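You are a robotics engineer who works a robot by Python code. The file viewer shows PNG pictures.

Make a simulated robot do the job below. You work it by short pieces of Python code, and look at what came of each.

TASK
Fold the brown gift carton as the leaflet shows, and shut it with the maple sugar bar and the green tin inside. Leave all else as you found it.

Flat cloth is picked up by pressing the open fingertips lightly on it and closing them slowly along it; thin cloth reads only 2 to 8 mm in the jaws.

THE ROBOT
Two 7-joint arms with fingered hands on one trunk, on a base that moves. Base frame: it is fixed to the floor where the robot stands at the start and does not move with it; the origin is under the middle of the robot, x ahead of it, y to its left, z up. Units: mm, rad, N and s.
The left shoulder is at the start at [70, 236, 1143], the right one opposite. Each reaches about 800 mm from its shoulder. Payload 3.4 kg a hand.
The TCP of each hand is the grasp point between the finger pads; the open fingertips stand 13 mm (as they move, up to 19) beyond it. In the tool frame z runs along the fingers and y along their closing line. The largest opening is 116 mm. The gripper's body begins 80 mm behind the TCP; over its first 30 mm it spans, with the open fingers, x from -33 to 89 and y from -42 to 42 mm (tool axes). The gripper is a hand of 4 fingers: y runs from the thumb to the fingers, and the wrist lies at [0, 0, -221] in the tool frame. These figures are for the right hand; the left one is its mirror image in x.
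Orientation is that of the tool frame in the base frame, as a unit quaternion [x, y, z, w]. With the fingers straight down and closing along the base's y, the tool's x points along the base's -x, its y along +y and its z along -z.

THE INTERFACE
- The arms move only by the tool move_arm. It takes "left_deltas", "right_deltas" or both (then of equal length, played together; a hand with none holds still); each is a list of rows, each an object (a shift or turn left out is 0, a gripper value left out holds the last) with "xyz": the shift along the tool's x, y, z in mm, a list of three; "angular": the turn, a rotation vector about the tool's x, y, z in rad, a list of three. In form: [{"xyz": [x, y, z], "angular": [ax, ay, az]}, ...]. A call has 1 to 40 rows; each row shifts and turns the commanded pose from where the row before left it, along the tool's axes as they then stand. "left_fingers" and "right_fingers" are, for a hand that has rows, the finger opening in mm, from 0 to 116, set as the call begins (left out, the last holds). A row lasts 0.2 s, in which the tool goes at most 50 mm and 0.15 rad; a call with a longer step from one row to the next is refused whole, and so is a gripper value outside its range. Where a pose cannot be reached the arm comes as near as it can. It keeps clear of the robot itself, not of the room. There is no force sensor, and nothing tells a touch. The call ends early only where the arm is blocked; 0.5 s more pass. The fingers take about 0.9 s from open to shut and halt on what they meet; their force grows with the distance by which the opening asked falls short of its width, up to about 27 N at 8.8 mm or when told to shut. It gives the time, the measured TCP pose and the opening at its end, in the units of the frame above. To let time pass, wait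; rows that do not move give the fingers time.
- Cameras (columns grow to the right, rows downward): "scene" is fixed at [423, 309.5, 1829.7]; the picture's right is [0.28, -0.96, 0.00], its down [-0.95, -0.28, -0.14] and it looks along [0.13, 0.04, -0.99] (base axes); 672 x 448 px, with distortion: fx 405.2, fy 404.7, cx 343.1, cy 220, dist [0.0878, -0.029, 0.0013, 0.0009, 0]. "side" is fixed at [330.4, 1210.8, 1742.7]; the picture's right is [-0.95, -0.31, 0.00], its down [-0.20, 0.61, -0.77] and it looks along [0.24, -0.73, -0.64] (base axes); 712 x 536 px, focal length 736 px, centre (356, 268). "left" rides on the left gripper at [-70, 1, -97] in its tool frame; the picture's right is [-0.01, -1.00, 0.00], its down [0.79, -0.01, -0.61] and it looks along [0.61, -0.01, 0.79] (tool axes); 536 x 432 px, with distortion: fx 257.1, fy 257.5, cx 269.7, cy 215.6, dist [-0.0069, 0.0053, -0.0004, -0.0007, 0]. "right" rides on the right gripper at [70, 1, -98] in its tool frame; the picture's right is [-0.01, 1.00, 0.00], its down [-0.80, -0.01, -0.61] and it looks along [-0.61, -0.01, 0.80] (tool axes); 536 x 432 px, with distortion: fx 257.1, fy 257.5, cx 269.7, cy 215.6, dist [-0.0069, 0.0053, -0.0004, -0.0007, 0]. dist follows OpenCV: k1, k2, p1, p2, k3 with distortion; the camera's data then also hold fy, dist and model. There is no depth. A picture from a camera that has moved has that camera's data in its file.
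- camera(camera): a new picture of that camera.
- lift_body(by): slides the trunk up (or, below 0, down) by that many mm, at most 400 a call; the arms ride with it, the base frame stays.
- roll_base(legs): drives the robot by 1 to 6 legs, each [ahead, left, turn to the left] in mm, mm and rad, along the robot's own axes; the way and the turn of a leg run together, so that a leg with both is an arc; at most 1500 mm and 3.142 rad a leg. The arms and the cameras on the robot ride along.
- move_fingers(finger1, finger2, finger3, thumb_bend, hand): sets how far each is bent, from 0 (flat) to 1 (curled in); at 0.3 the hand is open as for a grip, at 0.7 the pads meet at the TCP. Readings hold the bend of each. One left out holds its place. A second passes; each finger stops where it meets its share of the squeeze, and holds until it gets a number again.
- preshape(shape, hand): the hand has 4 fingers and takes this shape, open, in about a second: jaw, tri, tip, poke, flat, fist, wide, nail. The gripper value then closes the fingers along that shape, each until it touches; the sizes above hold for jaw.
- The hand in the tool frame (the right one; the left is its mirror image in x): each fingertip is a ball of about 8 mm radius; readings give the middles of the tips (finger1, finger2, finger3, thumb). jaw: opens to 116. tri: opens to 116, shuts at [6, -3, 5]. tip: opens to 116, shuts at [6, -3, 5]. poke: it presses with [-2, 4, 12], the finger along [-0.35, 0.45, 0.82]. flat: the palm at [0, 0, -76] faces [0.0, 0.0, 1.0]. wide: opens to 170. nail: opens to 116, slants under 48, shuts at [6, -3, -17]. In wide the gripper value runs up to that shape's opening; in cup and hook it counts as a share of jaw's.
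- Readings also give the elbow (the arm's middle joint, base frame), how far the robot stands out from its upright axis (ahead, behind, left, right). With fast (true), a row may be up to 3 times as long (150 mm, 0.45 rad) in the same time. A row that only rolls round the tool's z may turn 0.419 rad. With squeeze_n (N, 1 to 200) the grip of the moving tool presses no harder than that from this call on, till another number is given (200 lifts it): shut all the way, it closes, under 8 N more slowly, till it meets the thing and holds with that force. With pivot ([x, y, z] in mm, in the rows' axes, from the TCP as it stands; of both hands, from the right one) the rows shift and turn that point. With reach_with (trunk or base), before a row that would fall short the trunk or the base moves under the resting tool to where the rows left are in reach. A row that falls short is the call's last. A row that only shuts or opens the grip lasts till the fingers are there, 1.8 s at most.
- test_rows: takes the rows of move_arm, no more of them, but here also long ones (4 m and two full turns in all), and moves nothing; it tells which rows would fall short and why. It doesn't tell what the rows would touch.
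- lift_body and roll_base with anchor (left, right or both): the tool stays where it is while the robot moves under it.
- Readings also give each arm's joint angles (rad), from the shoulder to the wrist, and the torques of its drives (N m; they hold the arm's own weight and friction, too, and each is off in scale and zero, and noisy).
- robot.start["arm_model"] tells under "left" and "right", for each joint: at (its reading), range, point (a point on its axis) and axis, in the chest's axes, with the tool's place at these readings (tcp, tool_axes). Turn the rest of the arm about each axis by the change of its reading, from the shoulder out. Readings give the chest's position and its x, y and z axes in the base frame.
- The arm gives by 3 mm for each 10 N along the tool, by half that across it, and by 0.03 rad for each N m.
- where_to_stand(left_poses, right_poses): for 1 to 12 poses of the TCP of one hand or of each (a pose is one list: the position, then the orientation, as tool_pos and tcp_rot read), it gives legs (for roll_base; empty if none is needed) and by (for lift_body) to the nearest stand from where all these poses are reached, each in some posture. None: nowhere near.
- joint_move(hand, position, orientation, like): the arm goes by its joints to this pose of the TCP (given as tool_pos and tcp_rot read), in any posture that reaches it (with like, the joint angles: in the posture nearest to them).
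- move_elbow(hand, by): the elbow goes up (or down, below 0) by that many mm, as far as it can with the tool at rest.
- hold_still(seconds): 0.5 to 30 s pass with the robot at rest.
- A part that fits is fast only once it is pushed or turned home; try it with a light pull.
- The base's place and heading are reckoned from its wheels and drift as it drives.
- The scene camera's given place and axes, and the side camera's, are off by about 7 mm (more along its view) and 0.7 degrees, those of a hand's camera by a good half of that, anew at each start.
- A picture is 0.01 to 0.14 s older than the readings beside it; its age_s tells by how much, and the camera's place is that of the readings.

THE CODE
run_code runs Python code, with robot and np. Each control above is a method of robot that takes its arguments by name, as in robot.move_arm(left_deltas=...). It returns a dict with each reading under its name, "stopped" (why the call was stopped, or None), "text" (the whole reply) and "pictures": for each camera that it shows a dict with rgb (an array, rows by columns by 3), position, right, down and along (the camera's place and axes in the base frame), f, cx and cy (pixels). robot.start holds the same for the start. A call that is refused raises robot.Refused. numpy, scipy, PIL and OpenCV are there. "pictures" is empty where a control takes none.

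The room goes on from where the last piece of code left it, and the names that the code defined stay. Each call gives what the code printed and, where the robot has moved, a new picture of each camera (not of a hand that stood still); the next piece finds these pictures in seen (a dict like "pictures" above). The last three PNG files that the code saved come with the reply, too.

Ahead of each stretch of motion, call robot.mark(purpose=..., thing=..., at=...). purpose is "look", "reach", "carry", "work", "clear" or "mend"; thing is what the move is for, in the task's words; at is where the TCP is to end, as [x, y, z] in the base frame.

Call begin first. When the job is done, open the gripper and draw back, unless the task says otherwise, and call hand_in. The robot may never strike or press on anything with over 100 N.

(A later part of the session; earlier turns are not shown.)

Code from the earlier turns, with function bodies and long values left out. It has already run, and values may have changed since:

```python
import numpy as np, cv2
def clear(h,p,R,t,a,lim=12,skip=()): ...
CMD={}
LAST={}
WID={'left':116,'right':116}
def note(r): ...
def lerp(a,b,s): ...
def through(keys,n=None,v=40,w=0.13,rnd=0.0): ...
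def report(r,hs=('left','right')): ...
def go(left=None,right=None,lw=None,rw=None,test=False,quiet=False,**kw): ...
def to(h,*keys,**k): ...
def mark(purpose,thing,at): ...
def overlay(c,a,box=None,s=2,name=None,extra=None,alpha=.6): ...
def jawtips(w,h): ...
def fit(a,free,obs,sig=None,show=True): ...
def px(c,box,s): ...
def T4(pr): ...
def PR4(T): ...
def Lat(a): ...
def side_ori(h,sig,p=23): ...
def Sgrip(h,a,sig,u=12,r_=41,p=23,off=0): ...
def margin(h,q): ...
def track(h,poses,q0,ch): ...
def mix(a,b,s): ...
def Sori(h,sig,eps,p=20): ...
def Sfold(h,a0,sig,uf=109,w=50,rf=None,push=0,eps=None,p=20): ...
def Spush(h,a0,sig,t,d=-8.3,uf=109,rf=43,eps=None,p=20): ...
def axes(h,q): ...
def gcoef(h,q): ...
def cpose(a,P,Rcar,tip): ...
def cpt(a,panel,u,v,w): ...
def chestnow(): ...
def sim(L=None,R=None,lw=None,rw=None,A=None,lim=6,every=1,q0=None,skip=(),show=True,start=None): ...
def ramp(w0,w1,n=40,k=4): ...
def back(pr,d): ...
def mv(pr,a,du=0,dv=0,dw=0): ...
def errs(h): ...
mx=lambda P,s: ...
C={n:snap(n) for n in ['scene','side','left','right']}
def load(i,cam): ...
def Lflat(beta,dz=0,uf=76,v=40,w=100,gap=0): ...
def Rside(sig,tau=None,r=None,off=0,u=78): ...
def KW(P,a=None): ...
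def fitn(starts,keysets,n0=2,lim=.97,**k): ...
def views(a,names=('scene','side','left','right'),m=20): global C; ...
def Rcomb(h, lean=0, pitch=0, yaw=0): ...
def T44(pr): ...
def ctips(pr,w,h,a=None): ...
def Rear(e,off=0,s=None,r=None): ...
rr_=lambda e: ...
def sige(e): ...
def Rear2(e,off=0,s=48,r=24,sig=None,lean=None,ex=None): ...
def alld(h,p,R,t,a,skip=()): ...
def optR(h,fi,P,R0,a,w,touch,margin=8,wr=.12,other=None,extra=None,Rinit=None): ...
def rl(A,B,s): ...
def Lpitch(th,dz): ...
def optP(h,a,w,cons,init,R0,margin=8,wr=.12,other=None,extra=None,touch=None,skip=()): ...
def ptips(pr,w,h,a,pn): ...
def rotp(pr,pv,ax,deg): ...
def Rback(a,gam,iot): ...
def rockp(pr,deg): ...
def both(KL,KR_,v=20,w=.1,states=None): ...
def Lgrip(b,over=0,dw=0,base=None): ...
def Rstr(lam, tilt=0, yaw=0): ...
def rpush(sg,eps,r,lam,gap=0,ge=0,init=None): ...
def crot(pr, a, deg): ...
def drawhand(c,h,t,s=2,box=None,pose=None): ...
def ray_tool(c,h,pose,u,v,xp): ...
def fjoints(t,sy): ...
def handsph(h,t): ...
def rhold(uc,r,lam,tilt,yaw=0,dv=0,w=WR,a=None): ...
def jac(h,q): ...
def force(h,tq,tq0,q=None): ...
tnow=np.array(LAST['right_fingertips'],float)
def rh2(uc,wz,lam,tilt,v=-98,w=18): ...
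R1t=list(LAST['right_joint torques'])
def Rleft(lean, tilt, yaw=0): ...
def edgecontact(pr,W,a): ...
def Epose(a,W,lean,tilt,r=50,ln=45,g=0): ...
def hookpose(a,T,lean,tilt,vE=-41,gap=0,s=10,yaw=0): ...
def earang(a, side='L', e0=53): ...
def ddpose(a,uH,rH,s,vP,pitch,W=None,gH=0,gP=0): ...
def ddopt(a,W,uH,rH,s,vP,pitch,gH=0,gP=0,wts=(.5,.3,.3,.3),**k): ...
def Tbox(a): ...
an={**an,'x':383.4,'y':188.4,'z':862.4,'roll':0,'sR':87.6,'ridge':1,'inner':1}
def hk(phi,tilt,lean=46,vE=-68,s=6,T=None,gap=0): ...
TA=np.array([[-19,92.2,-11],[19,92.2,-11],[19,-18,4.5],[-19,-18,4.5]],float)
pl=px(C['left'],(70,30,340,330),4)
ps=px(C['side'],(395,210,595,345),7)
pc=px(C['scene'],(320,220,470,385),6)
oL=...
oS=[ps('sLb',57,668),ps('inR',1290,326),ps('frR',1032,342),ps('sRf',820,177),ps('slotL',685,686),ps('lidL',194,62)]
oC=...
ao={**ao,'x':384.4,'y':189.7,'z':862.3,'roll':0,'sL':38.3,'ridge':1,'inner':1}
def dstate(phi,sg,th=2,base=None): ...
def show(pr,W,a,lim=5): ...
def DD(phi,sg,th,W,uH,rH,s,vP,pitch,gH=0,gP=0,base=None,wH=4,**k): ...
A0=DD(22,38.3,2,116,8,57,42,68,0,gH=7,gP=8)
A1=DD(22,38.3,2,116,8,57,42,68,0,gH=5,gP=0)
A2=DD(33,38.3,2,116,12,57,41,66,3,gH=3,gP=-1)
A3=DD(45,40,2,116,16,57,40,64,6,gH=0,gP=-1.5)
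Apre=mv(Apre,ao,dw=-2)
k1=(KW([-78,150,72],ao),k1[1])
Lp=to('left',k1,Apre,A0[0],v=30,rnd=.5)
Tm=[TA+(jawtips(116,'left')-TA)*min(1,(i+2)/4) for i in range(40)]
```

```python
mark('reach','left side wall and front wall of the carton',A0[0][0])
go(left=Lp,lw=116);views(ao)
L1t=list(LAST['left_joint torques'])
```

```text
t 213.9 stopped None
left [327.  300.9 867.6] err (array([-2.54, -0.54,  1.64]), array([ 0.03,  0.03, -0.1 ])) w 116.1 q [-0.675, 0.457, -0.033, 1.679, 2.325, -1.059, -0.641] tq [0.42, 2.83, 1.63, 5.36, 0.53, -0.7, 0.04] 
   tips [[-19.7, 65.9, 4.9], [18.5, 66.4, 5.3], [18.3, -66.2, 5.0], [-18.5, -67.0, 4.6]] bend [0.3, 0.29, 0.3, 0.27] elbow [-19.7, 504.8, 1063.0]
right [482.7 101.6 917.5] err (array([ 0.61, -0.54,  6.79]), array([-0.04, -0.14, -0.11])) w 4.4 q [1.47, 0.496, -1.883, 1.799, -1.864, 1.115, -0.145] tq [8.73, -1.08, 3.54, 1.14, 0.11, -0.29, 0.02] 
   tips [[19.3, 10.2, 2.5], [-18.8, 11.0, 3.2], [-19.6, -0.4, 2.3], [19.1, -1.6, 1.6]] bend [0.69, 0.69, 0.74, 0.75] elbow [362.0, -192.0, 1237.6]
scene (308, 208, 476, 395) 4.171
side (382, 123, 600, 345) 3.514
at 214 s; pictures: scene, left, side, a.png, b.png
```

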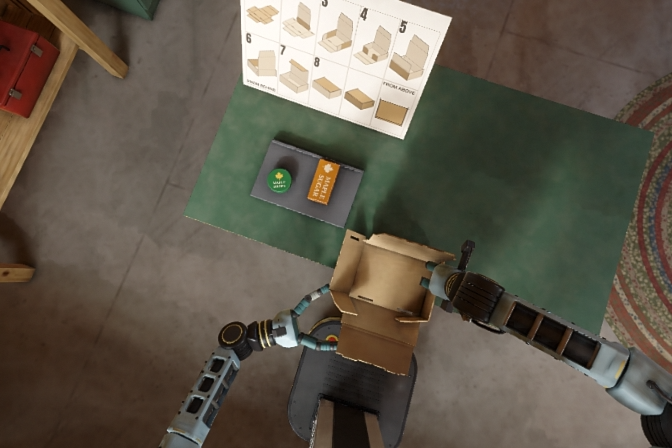

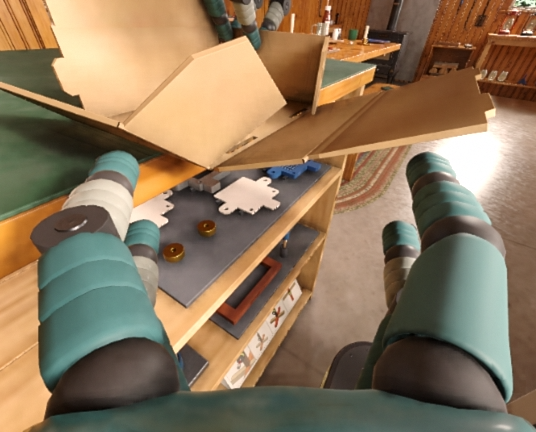

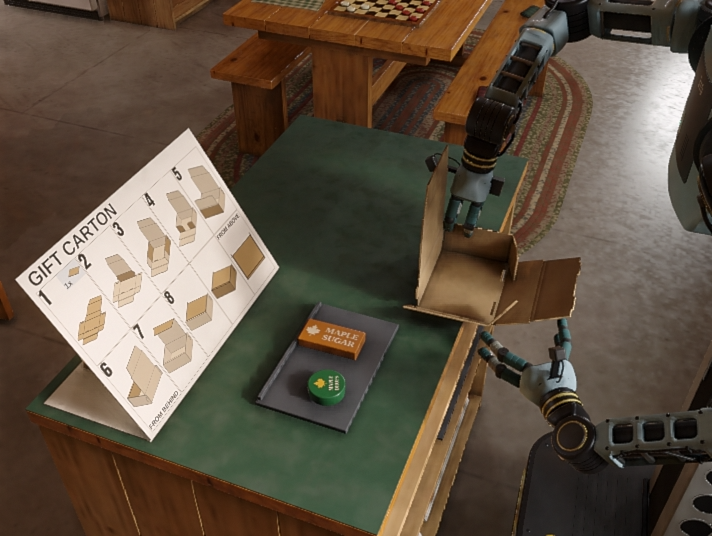

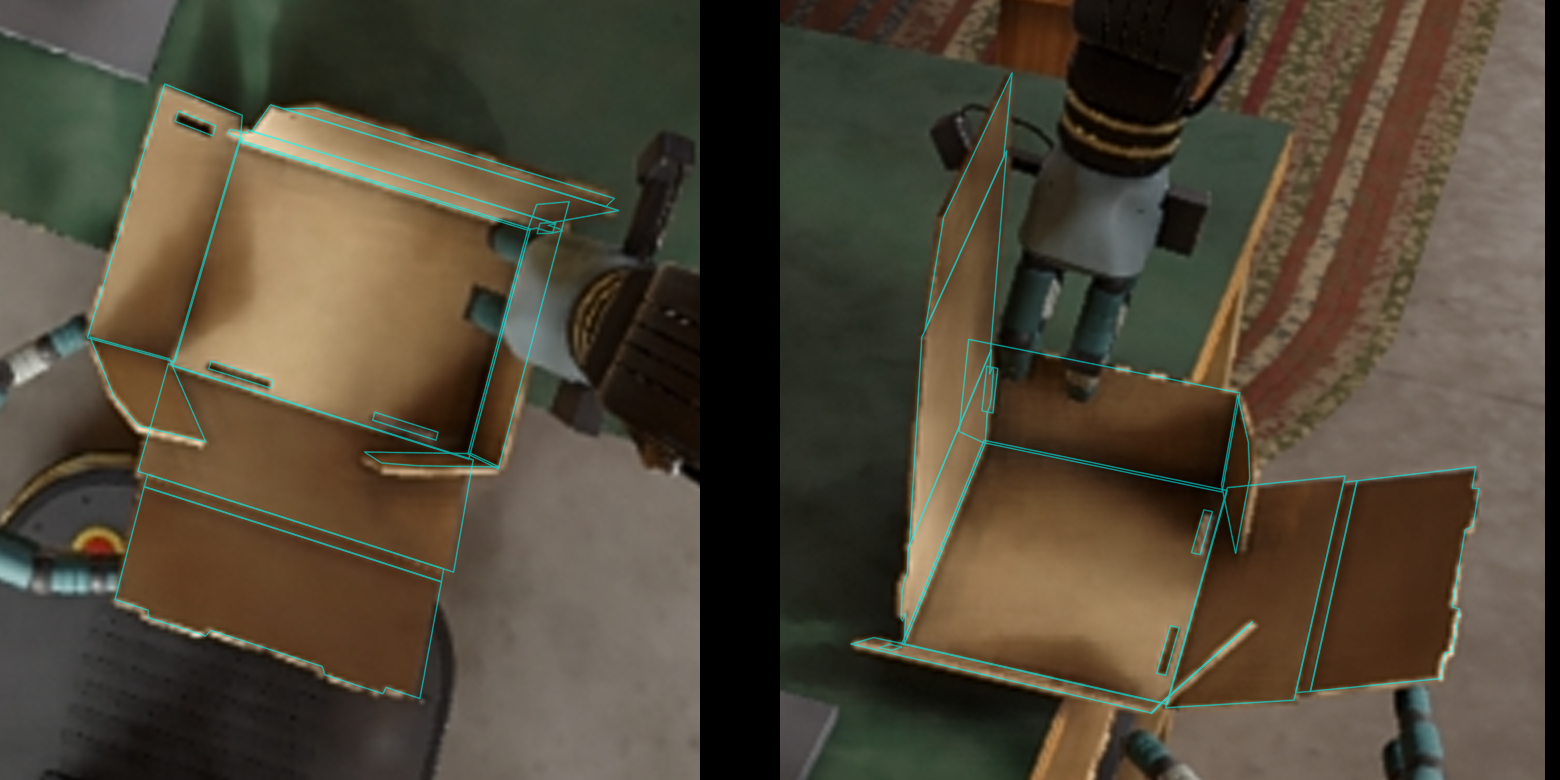

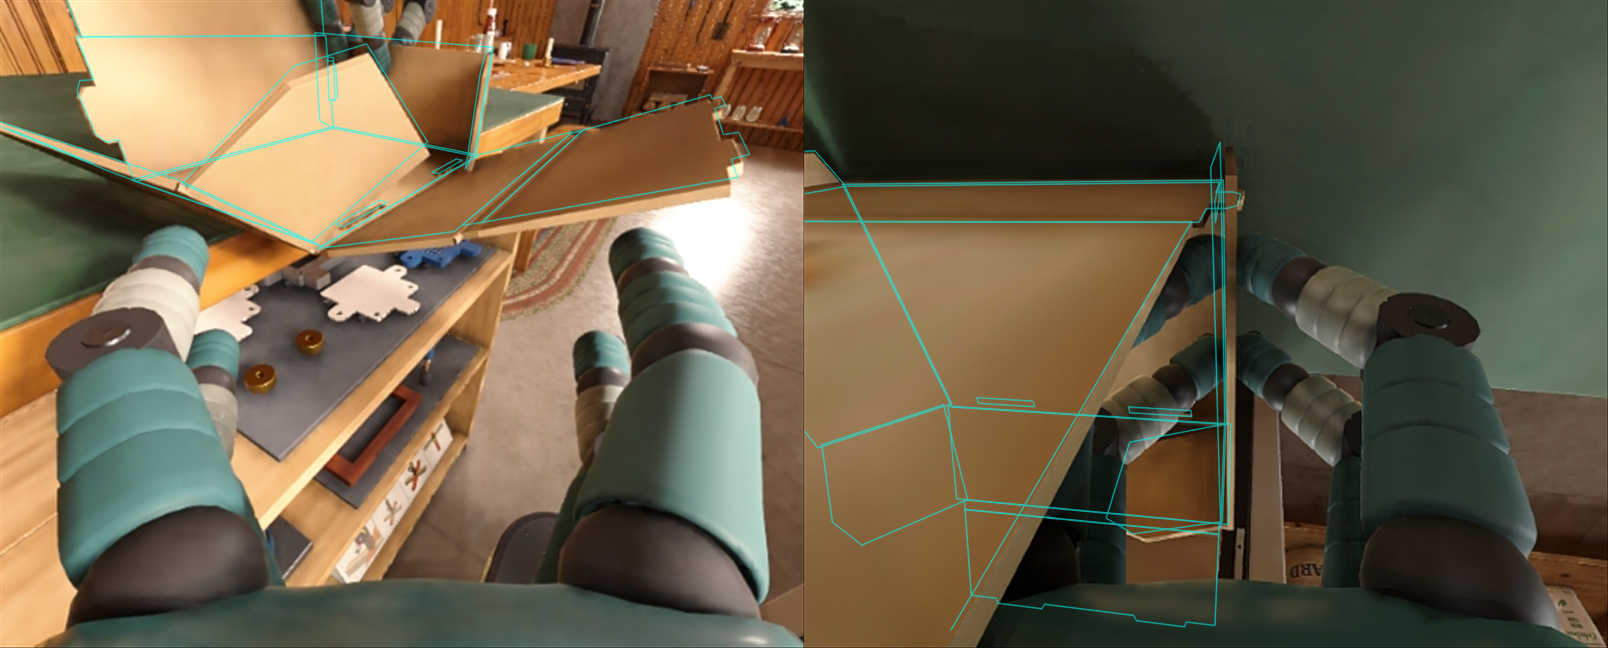

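```python
COR=np.array([2.,.5,-2.])
def cor(pr,c=None): return pr[0]+(COR if c is None else c),pr[1]
Lp=to('left',*[cor(k[0]) for k in (A1,A2,A3)],v=7,w=.05,rnd=.2)
mark('work','front wall of the carton',Lp[-1][0])
go(left=Lp);views(A3[1])
print(force('right',LAST['right_joint torques'],R1t),force('left',LAST['left_joint torques'],L1t))
```

```text
t 216.1 stopped None
left [343.7 294.9 894. ] err (array([-0.83, -1.15,  0.  ]), array([ 0.09,  0.02, -0.03])) w 116.1 q [-0.761, 0.672, -0.066, 1.967, 2.25, -0.723, -0.117] tq [0.36, 3.66, 2.85, 6.44, 0.66, -0.41, 0.13] 
   tips [[-19.7, 65.9, 4.9], [18.5, 66.4, 5.3], [18.3, -66.2, 5.0], [-18.8, -66.2, 4.9]] bend [0.3, 0.29, 0.3, 0.25] elbow [-15.4, 556.1, 1095.5]
right [482.9 101.1 916.5] err (array([ 0.81, -1.04,  5.79]), array([ 0.08, -0.15, -0.11])) w 4.6 q [1.468, 0.496, -1.885, 1.799, -1.864, 1.115, -0.145] tq [9.1, -2.12, 4.67, 1.58, 0.18, -0.87, -0.01] 
   tips [[19.2, 10.5, 3.1], [-18.8, 11.0, 3.2], [-19.1, -0.9, 1.2], [19.2, -2.0, 0.9]] bend [0.69, 0.69, 0.74, 0.75] elbow [361.3, -192.3, 1239.0]
scene (309, 208, 476, 385) 4.407
side (382, 123, 587, 344) 3.529
(array([ -0.2,   2.2, -14. ]), array([ 21., -35.,  60.]), array([ 0.4, -0. , -0.3,  0.1,  0. , -0. ,  0. ])) (array([0.1, 2. , 3.3]), array([399., 294.,  80.]), array([-0.6,  0.6,  0.2,  0.7, -0.1,  0.1,  0. ]))
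at 216 s; pictures: scene, left, side, a.png, b.png
```

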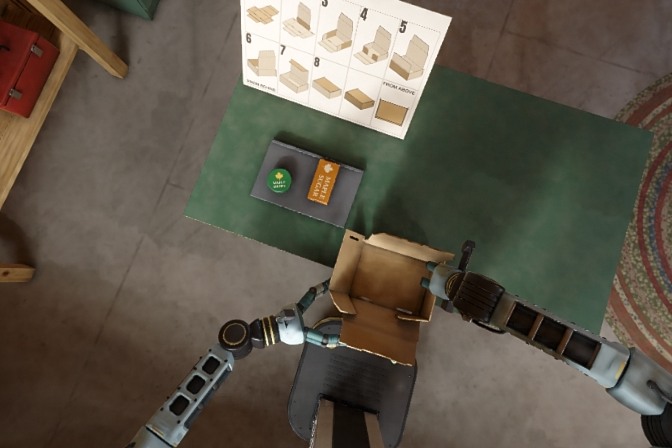

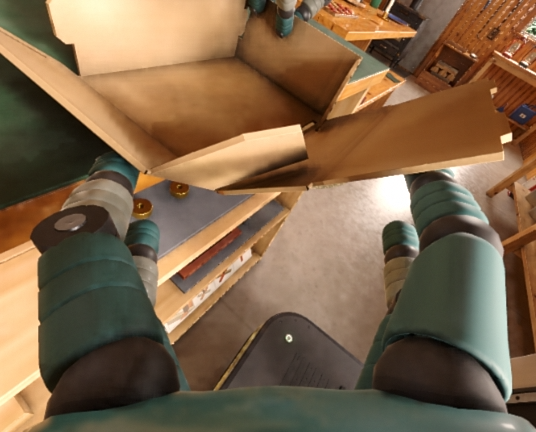

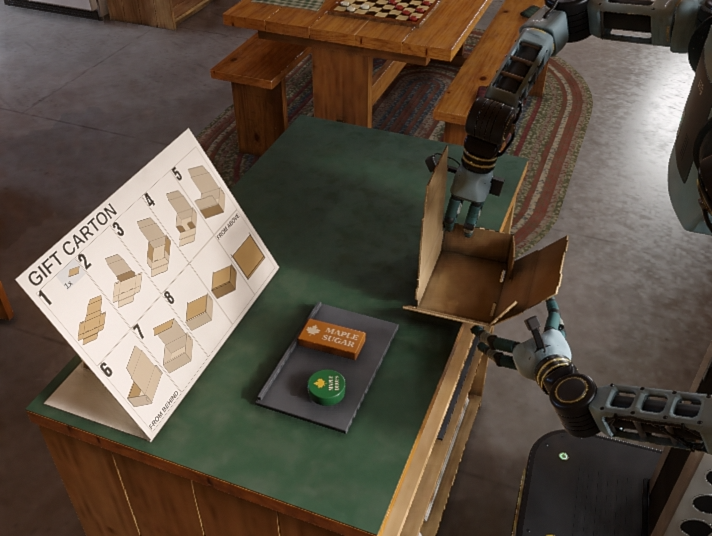

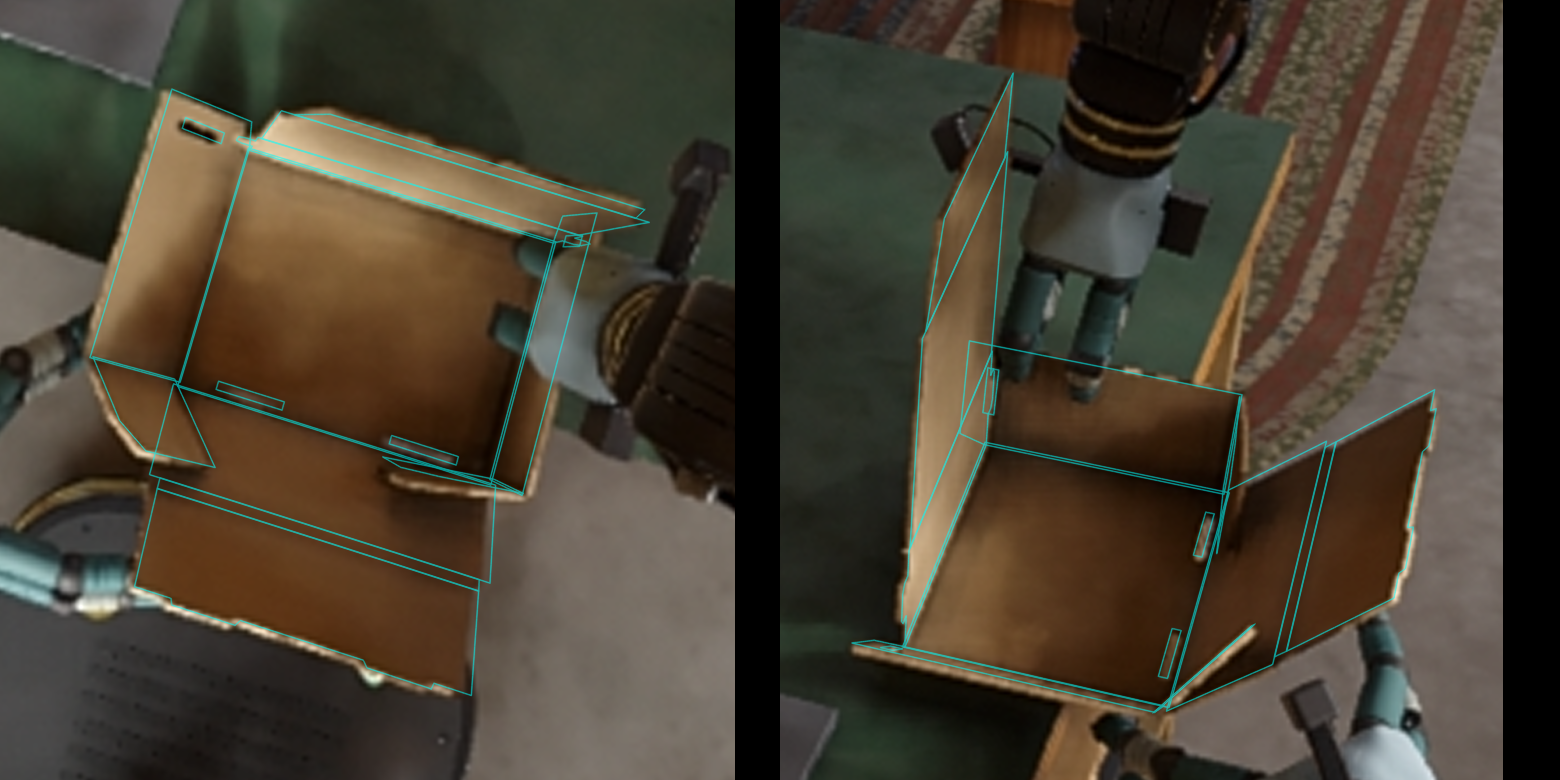

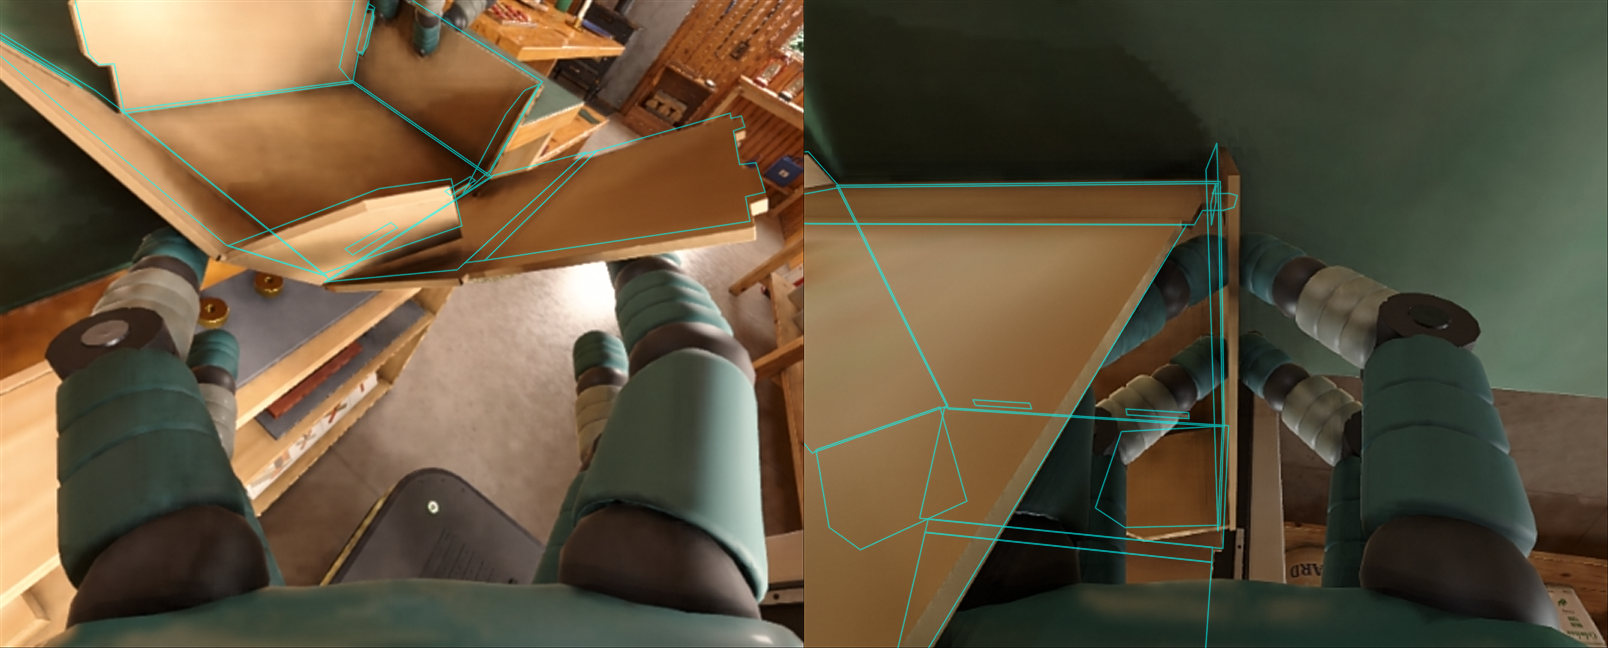

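```python
ao={**ao,'y':191.3,'z':861.8,'sR':84}
COR=np.array([1.2,.8,-.5])
B1=DD(53,52,2,104,17,55,39,65,8,gH=-.5,gP=-1.5)
C1=DD(61,62,2,92,17,53,38,65,11,gH=-1,gP=-1.5)
D1=DD(69,70,2,80,16,51,37,66,14,gH=-1,gP=-2)
E1=DD(79,81,3,67,15,49,36,66,17,gH=-1.5,gP=-2)
F1=DD(88,90.5,4,54,13,47,35,67,20,gH=-2,gP=-2)
prev=A3
for k in (B1,C1,D1,E1,F1):
    print('after closing:',end=' ');show(prev[0],k[2],prev[1]);prev=k
sim(L=[k[0] for k in (B1,C1,D1,E1,F1)],lw=[k[2] for k in (B1,C1,D1,E1,F1)],rw=tnow,A=[k[1] for k in (B1,C1,D1,E1,F1)],lim=6)
go(left=through([CMD['left']]+[k[0] for k in (B1,C1,D1,E1,F1)]),test=True);
```

```text
phi 53 sg 52 th 2 W 104 H [ 17.6  55.  -10.5] P [39.4 64.3 -9.5] z [ 0.4 -0.8 -0.3] ['sL:f1t 0.5(out)', 'inner:f4t -0.5(out)']
phi 61 sg 62 th 2 W 92 H [ 17.9  52.9 -10. ] P [38.6 63.9 -9.5] z [ 0.3 -0.8 -0.4] ['sL:f1t 0.0(out)', 'inner:f4t -0.5(out)']
phi 69 sg 70 th 2 W 80 H [ 17.   50.7 -10. ] P [37.7 64.6 -9. ] z [ 0.2 -0.9 -0.5] ['sL:f1t 0.0(out)', 'inner:f4t -1.0(out)']
phi 79 sg 81 th 3 W 67 H [16.5 47.9 -9.5] P [37.3 63.8 -9. ] z [ 0.1 -0.9 -0.5] ['sL:f1t -0.5(out)', 'inner:f4t -1.0(out)']
phi 88 sg 90 th 4 W 54 H [13.5 46.3 -9. ] P [35.7 66.1 -9. ] z [ 0.  -0.9 -0.4] ['sL:f1t -1.0(out)', 'inner:f4t -1.0(out)']
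after closing: phi 45 sg 40 th 2 W 104 H [12.8 56.5 -7.4] P [35.2 68.6 -7.5] z [ 0.5 -0.8 -0.2] ['sL:f1t -2.6(out)', 'eL:f1d 2.9(in)', 'inner:f4t -2.5(out)']
after closing: phi 53 sg 52 th 2 W 92 H [13.1 54.9 -6.6] P [34.9 67.5 -7.1] z [ 0.4 -0.8 -0.3] ['sL:f1t -3.4(out)', 'eL:f1d 4.5(in)', 'inner:f4t -2.9(out)']
after closing: phi 61 sg 62 th 2 W 80 H [13.5 53.9 -6. ] P [34.1 66.9 -6.9] z [ 0.3 -0.8 -0.4] ['sL:f1t -4.0(out)', 'eL:f1t 5.0(in)', 'inner:f4t -3.1(out)']
after closing: phi 69 sg 70 th 2 W 67 H [12.7 53.  -5.8] P [32.9 67.8 -6.1] z [ 0.2 -0.9 -0.5] ['sL:f1t -4.2(out)', 'eL:f1t 4.1(in)', 'inner:f4t -3.9(out)']
after closing: phi 79 sg 81 th 3 W 54 H [13.  52.  -5.9] P [32.3 66.8 -6.2] z [ 0.1 -0.9 -0.5] ['sL:f1t -4.1(out)', 'eL:f1t 4.4(in)', 'inner:f4t -3.8(out)']
 0 L q[-0.7 0.9 -0.1 2.1 2.2 -0.6 0.1] ['sL:f1t 0.5(out)', 'inner:f4t -0.5(out)']
 1 L q[-0.6 1.1 -0.2 2.1 2.1 -0.5 0.4] ['sL:f1t 0.0(out)', 'inner:f4t -0.5(out)']
 2 L q[-0.5 1.2 -0.3 2.1 2.1 -0.6 0.7] ['sL:f1t 0.0(out)', 'inner:f4t -1.0(out)']
 3 L q[-0.3 1.2 -0.4 2.1 2.1 -0.7 1.0] ['sL:f1t -0.5(out)', 'inner:f4t -1.0(out)']
 4 L q[-0.1 1.1 -0.5 2.0 2.1 -0.9 1.1] ['sL:f1t -1.0(out)', 'inner:f4t -1.0(out)']
9 rows: every row is in reach
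left fingertips at the last pose, as now bent (base frame): [[409.0, 297.0, 880.0], [374.0, 302.0, 867.0], [327.0, 251.0, 980.0], [362.0, 245.0, 992.0]]
at 216 s; pictures: scene, side
```

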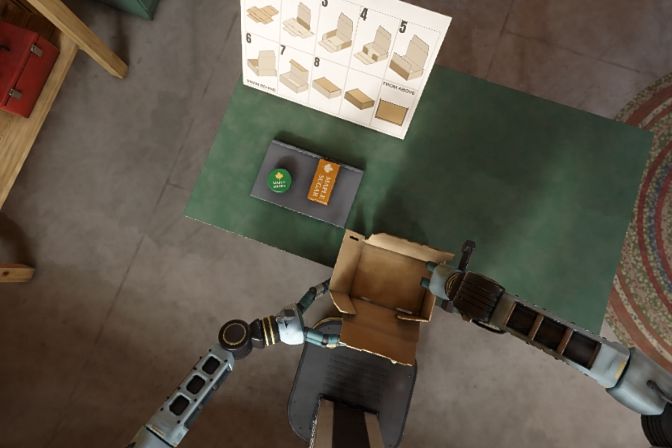

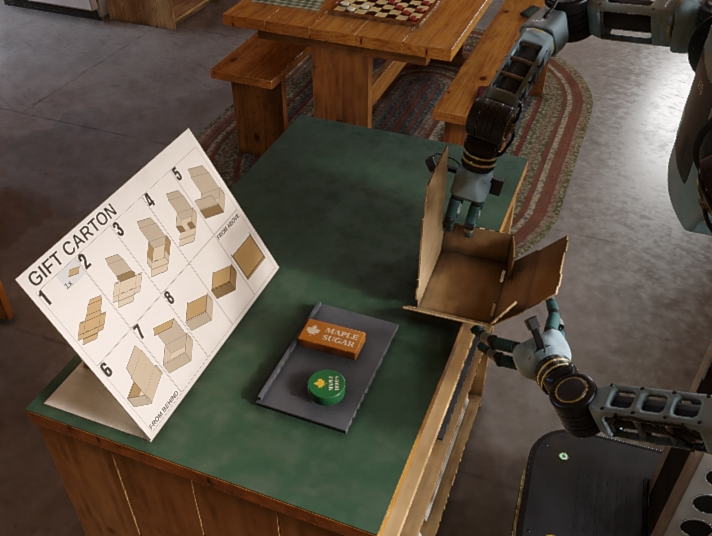

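```python
mark('work','left side wall and front wall of the carton',C1[0][0])
go(left=to('left',cor(B1[0]),n=4),lw=104)
views(B1[1])
print(force('right',LAST['right_joint torques'],R1t))
```

```text
t 217.6 stopped None
left [348.1 294.2 905. ] err (array([ 0.29, -0.11, -0.84]), array([ 0.11, -0.  ,  0.03])) w 45.4 q [-0.745, 0.869, -0.096, 2.073, 2.18, -0.6, 0.136] tq [1.72, 3.64, 3.19, 6.75, 0.68, -0.35, 0.05] 
   tips [[-18.8, 30.3, 3.9], [18.7, 26.9, 4.4], [19.4, -26.4, 3.2], [-18.6, -32.0, 3.8]] bend [0.55, 0.57, 0.57, 0.52] elbow [11.0, 592.1, 1120.9]
right [483.  101.2 916.3] err (array([ 0.91, -0.94,  5.59]), array([ 0.44, -0.03, -0.31])) w 4.6 q [1.468, 0.499, -1.883, 1.801, -1.864, 1.112, -0.141] tq [9.16, -1.31, 4.48, 2.3, 0.07, -0.73, -0.07] 
   tips [[19.2, 10.5, 3.1], [-18.8, 11.0, 3.2], [-19.1, -0.9, 1.2], [19.2, -2.0, 0.9]] bend [0.69, 0.69, 0.74, 0.75] elbow [361.7, -192.1, 1239.1]
scene (312, 208, 475, 379) 4.561
side (383, 124, 580, 345) 3.529
(array([ -1.7,   0.6, -12.9]), array([ 195., -321.,  118.]), array([ 0.3,  0.5, -0.4,  0.5, -0.1, -0.1,  0. ]))
at 218 s; pictures: scene, left, side, a.png, b.png
```

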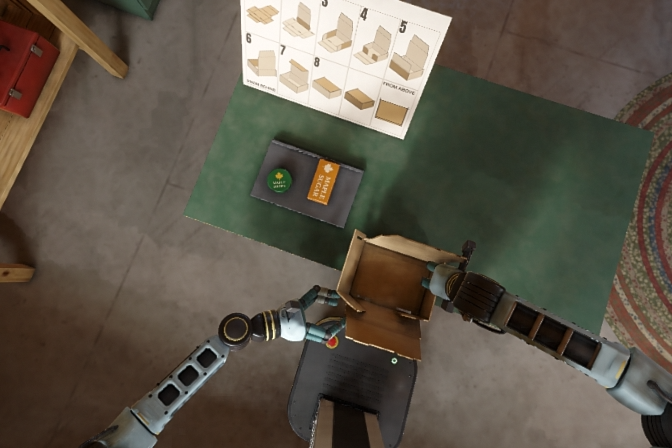

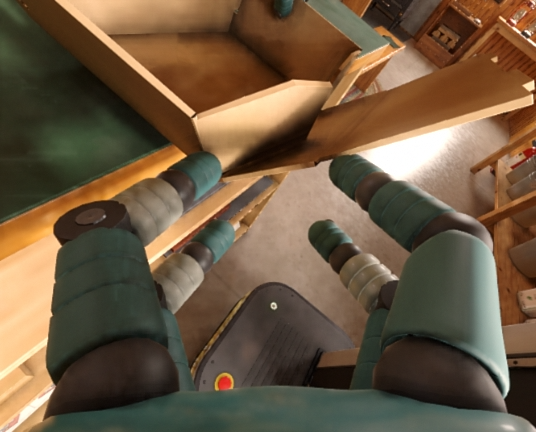

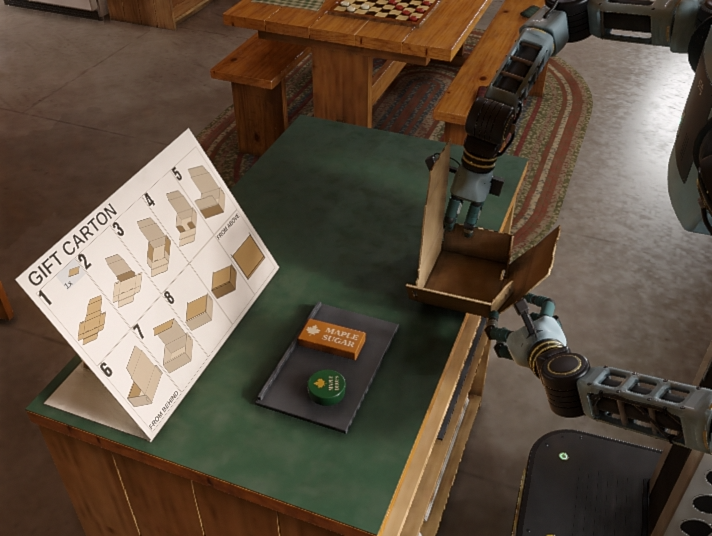

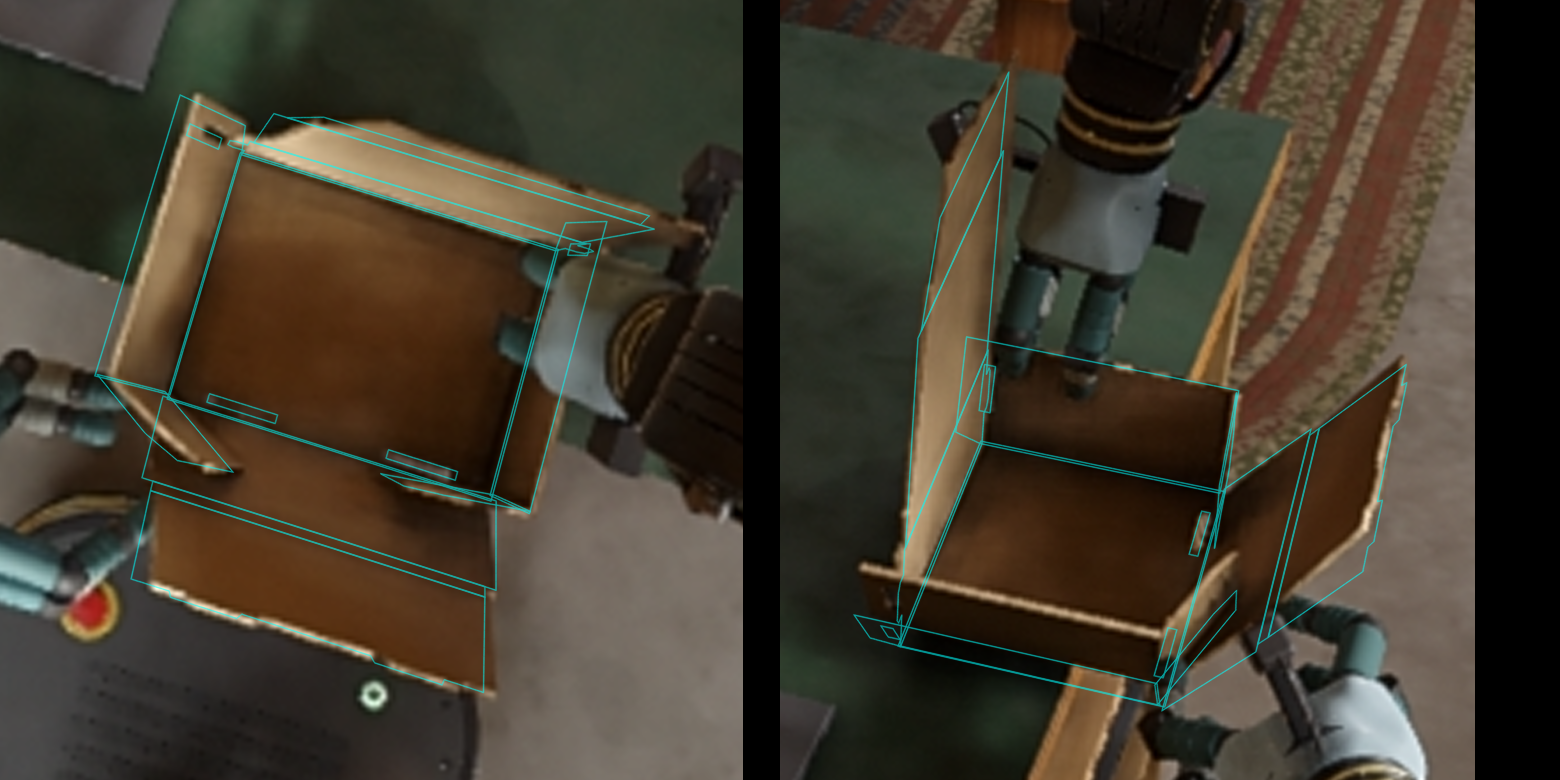

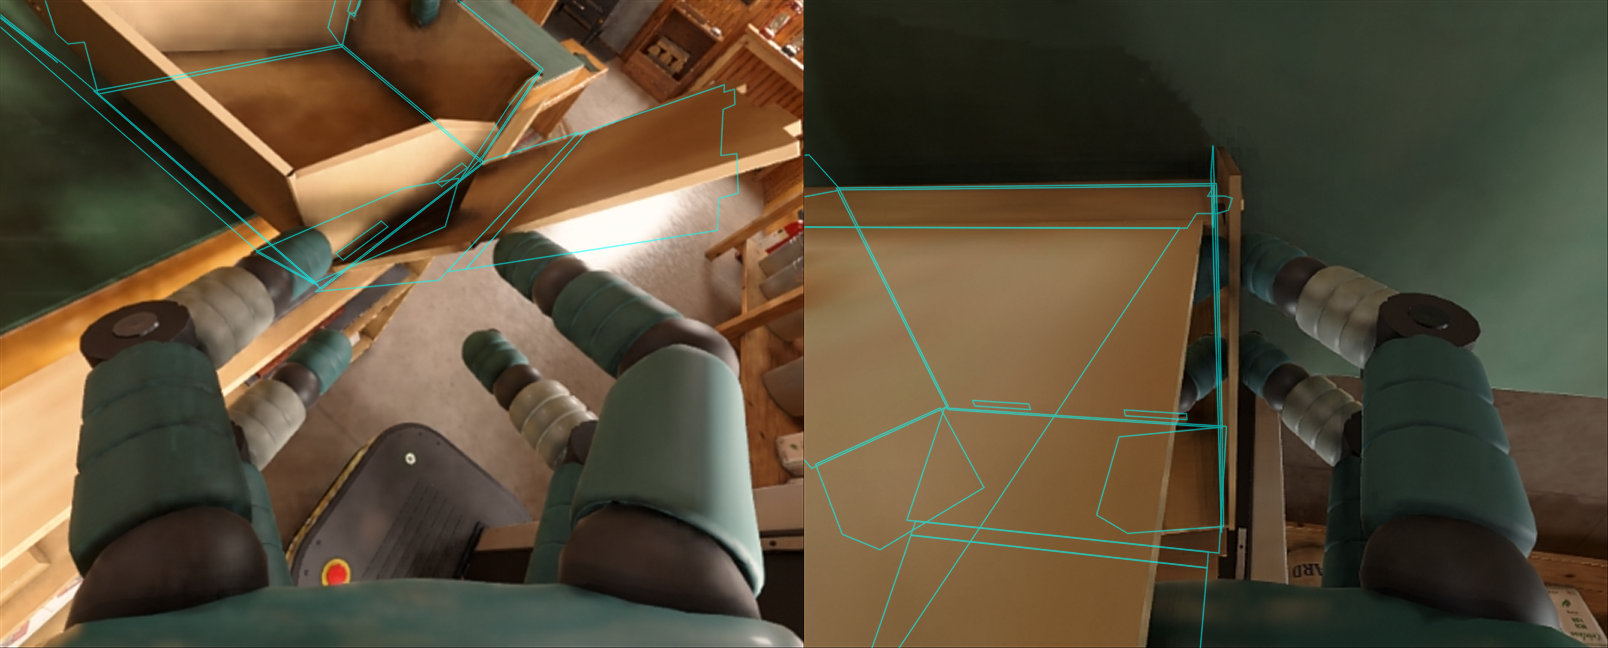

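```python
mark('mend','left side wall and front wall of the carton',CMD['left'][0])
HR=mv(CMD['right'],ao,dv=3,dw=-.7)
go(left=[CMD['left']]*4,right=to('right',HR,n=4),lw=104)
views(B1[1])
print(force('right',LAST['right_joint torques'],R1t))
```

```text
t 218.9 stopped None
left [347.9 294.6 905. ] err (array([ 0.09,  0.29, -0.84]), array([0.11, 0.09, 0.15])) w 50.6 q [-0.74, 0.862, -0.101, 2.063, 2.182, -0.606, 0.127] tq [2.6, 3.08, 2.94, 6.68, 0.65, -0.44, 0.01] 
   tips [[-19.3, 34.1, 3.8], [19.3, 31.9, 5.7], [18.4, -33.3, 4.2], [-17.7, -32.6, 4.0]] bend [0.52, 0.54, 0.53, 0.52] elbow [10.5, 590.7, 1123.9]
right [483.6 104.2 915.8] err (array([ 1.46, -0.94,  5.79]), array([ 0.2 , -0.15, -0.21])) w 4.6 q [1.471, 0.485, -1.895, 1.791, -1.864, 1.103, -0.136] tq [8.0, -3.48, 3.63, 2.83, 0.5, -1.33, -0.06] 
   tips [[19.2, 10.5, 3.1], [-18.8, 11.0, 3.2], [-19.1, -0.9, 1.2], [19.2, -2.0, 0.9]] bend [0.69, 0.69, 0.74, 0.75] elbow [363.7, -189.6, 1242.1]
scene (312, 208, 475, 379) 4.561
side (383, 124, 580, 345) 3.529
(array([ -2. ,   4.7, -16.9]), array([  36., -206.,  100.]), array([ 0.9, -0.1, -0.8,  0.3, -0. , -0.1,  0. ]))
at 219 s; pictures: scene, left, side, a.png, b.png
```

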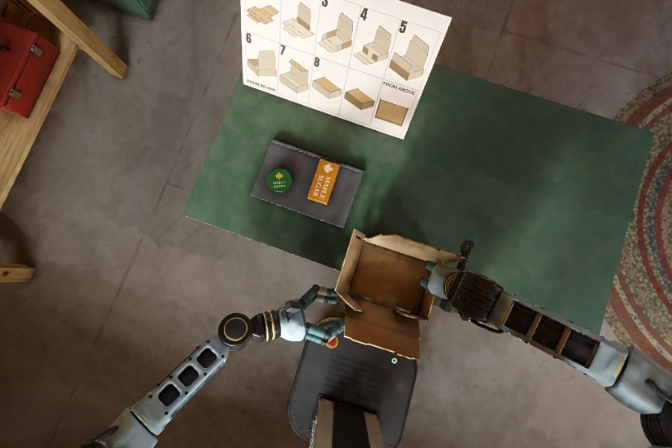

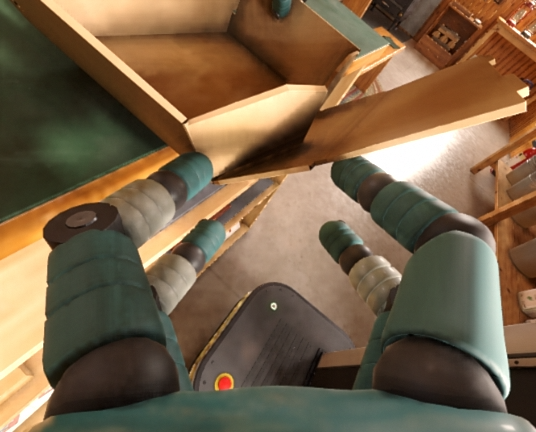

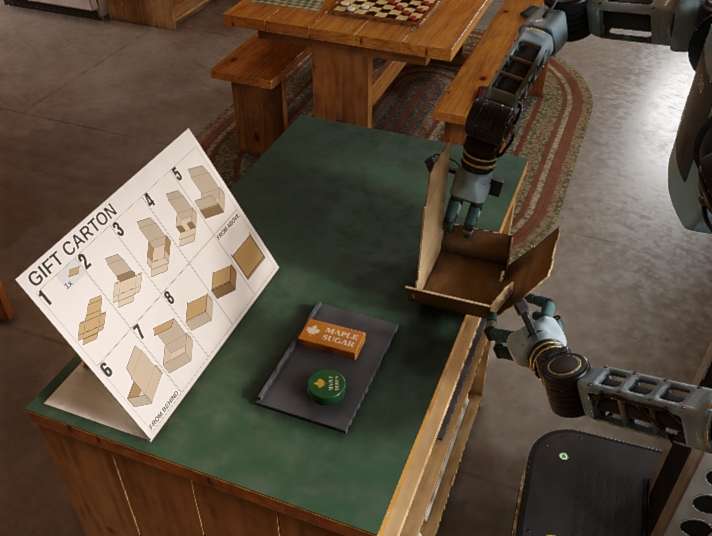

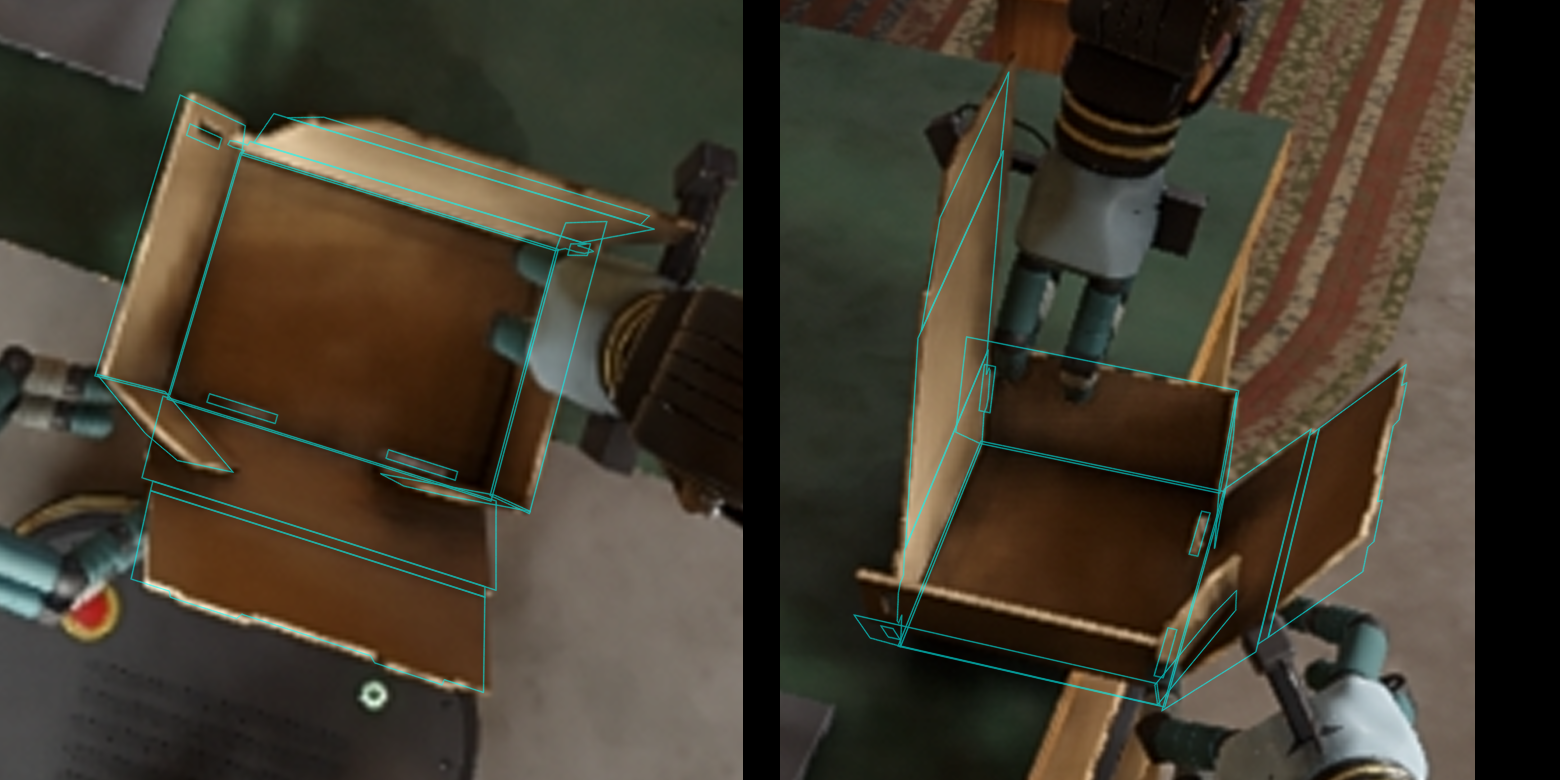

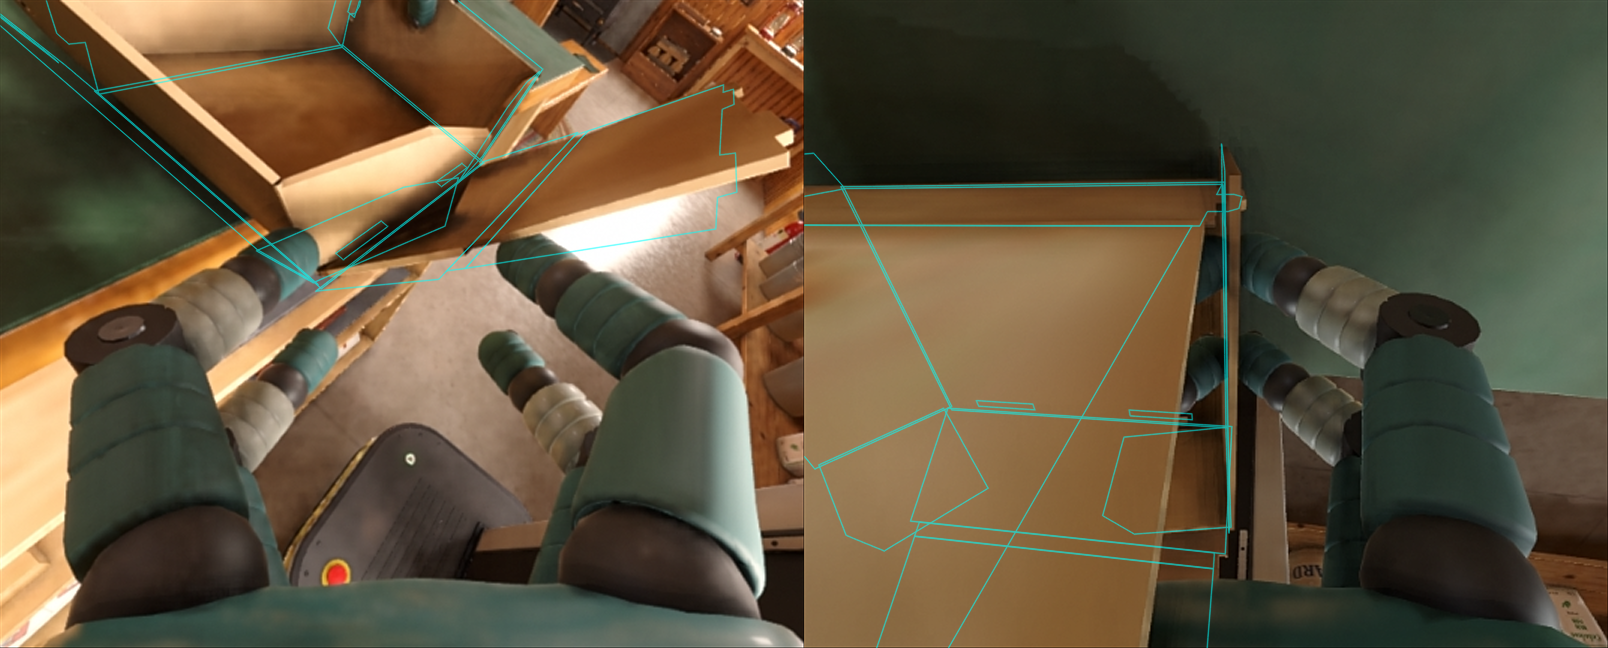

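```python
def bendof(W): return 0.3+(116-W)/290.
def setW(W,h='left'):
    b=round(bendof(W),3);r=note(robot.move_fingers(finger1=b,finger2=b,finger3=b,thumb_bend=b,hand=h));WID[h]=W;return r
r=setW(104);report(r)
views(B1[1])
print(force('right',LAST['right_joint torques'],R1t))
```

```text
t 220.9 stopped None
left [347.7 294.1 905.1] err (array([-0.11, -0.21, -0.74]), array([ 0.08, -0.09,  0.08])) w 87.0 q [-0.738, 0.862, -0.103, 2.065, 2.18, -0.606, 0.127] tq [2.03, 4.06, 3.4, 5.96, 0.61, -0.05, 0.13] 
   tips [[-19.5, 58.5, 5.0], [19.4, 60.5, 4.5], [18.9, -60.1, 5.5], [-18.4, -43.4, 7.9]] bend [0.35, 0.34, 0.34, 0.36] elbow [10.5, 590.7, 1123.9]
right [481.5 104.5 916.6] err (array([-0.64, -0.64,  6.59]), array([-0.03, -0.37, -0.24])) w 4.6 q [1.471, 0.48, -1.895, 1.789, -1.864, 1.107, -0.134] tq [7.48, -2.08, 3.03, 2.25, 0.46, -0.48, -0.05] 
   tips [[19.2, 10.5, 3.1], [-18.8, 11.0, 3.2], [-19.1, -0.9, 1.2], [19.2, -2.0, 0.9]] bend [0.69, 0.69, 0.74, 0.75] elbow [362.6, -188.5, 1242.0]
scene (312, 208, 475, 379) 4.561
side (383, 124, 580, 345) 3.529
(array([ -2.4,   1.1, -16.6]), array([ -13., -178.,   85.]), array([ 0.4, -0. , -0.4,  0.2, -0. , -0. ,  0. ]))
at 221 s; pictures: scene, left, side, a.png, b.png
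```

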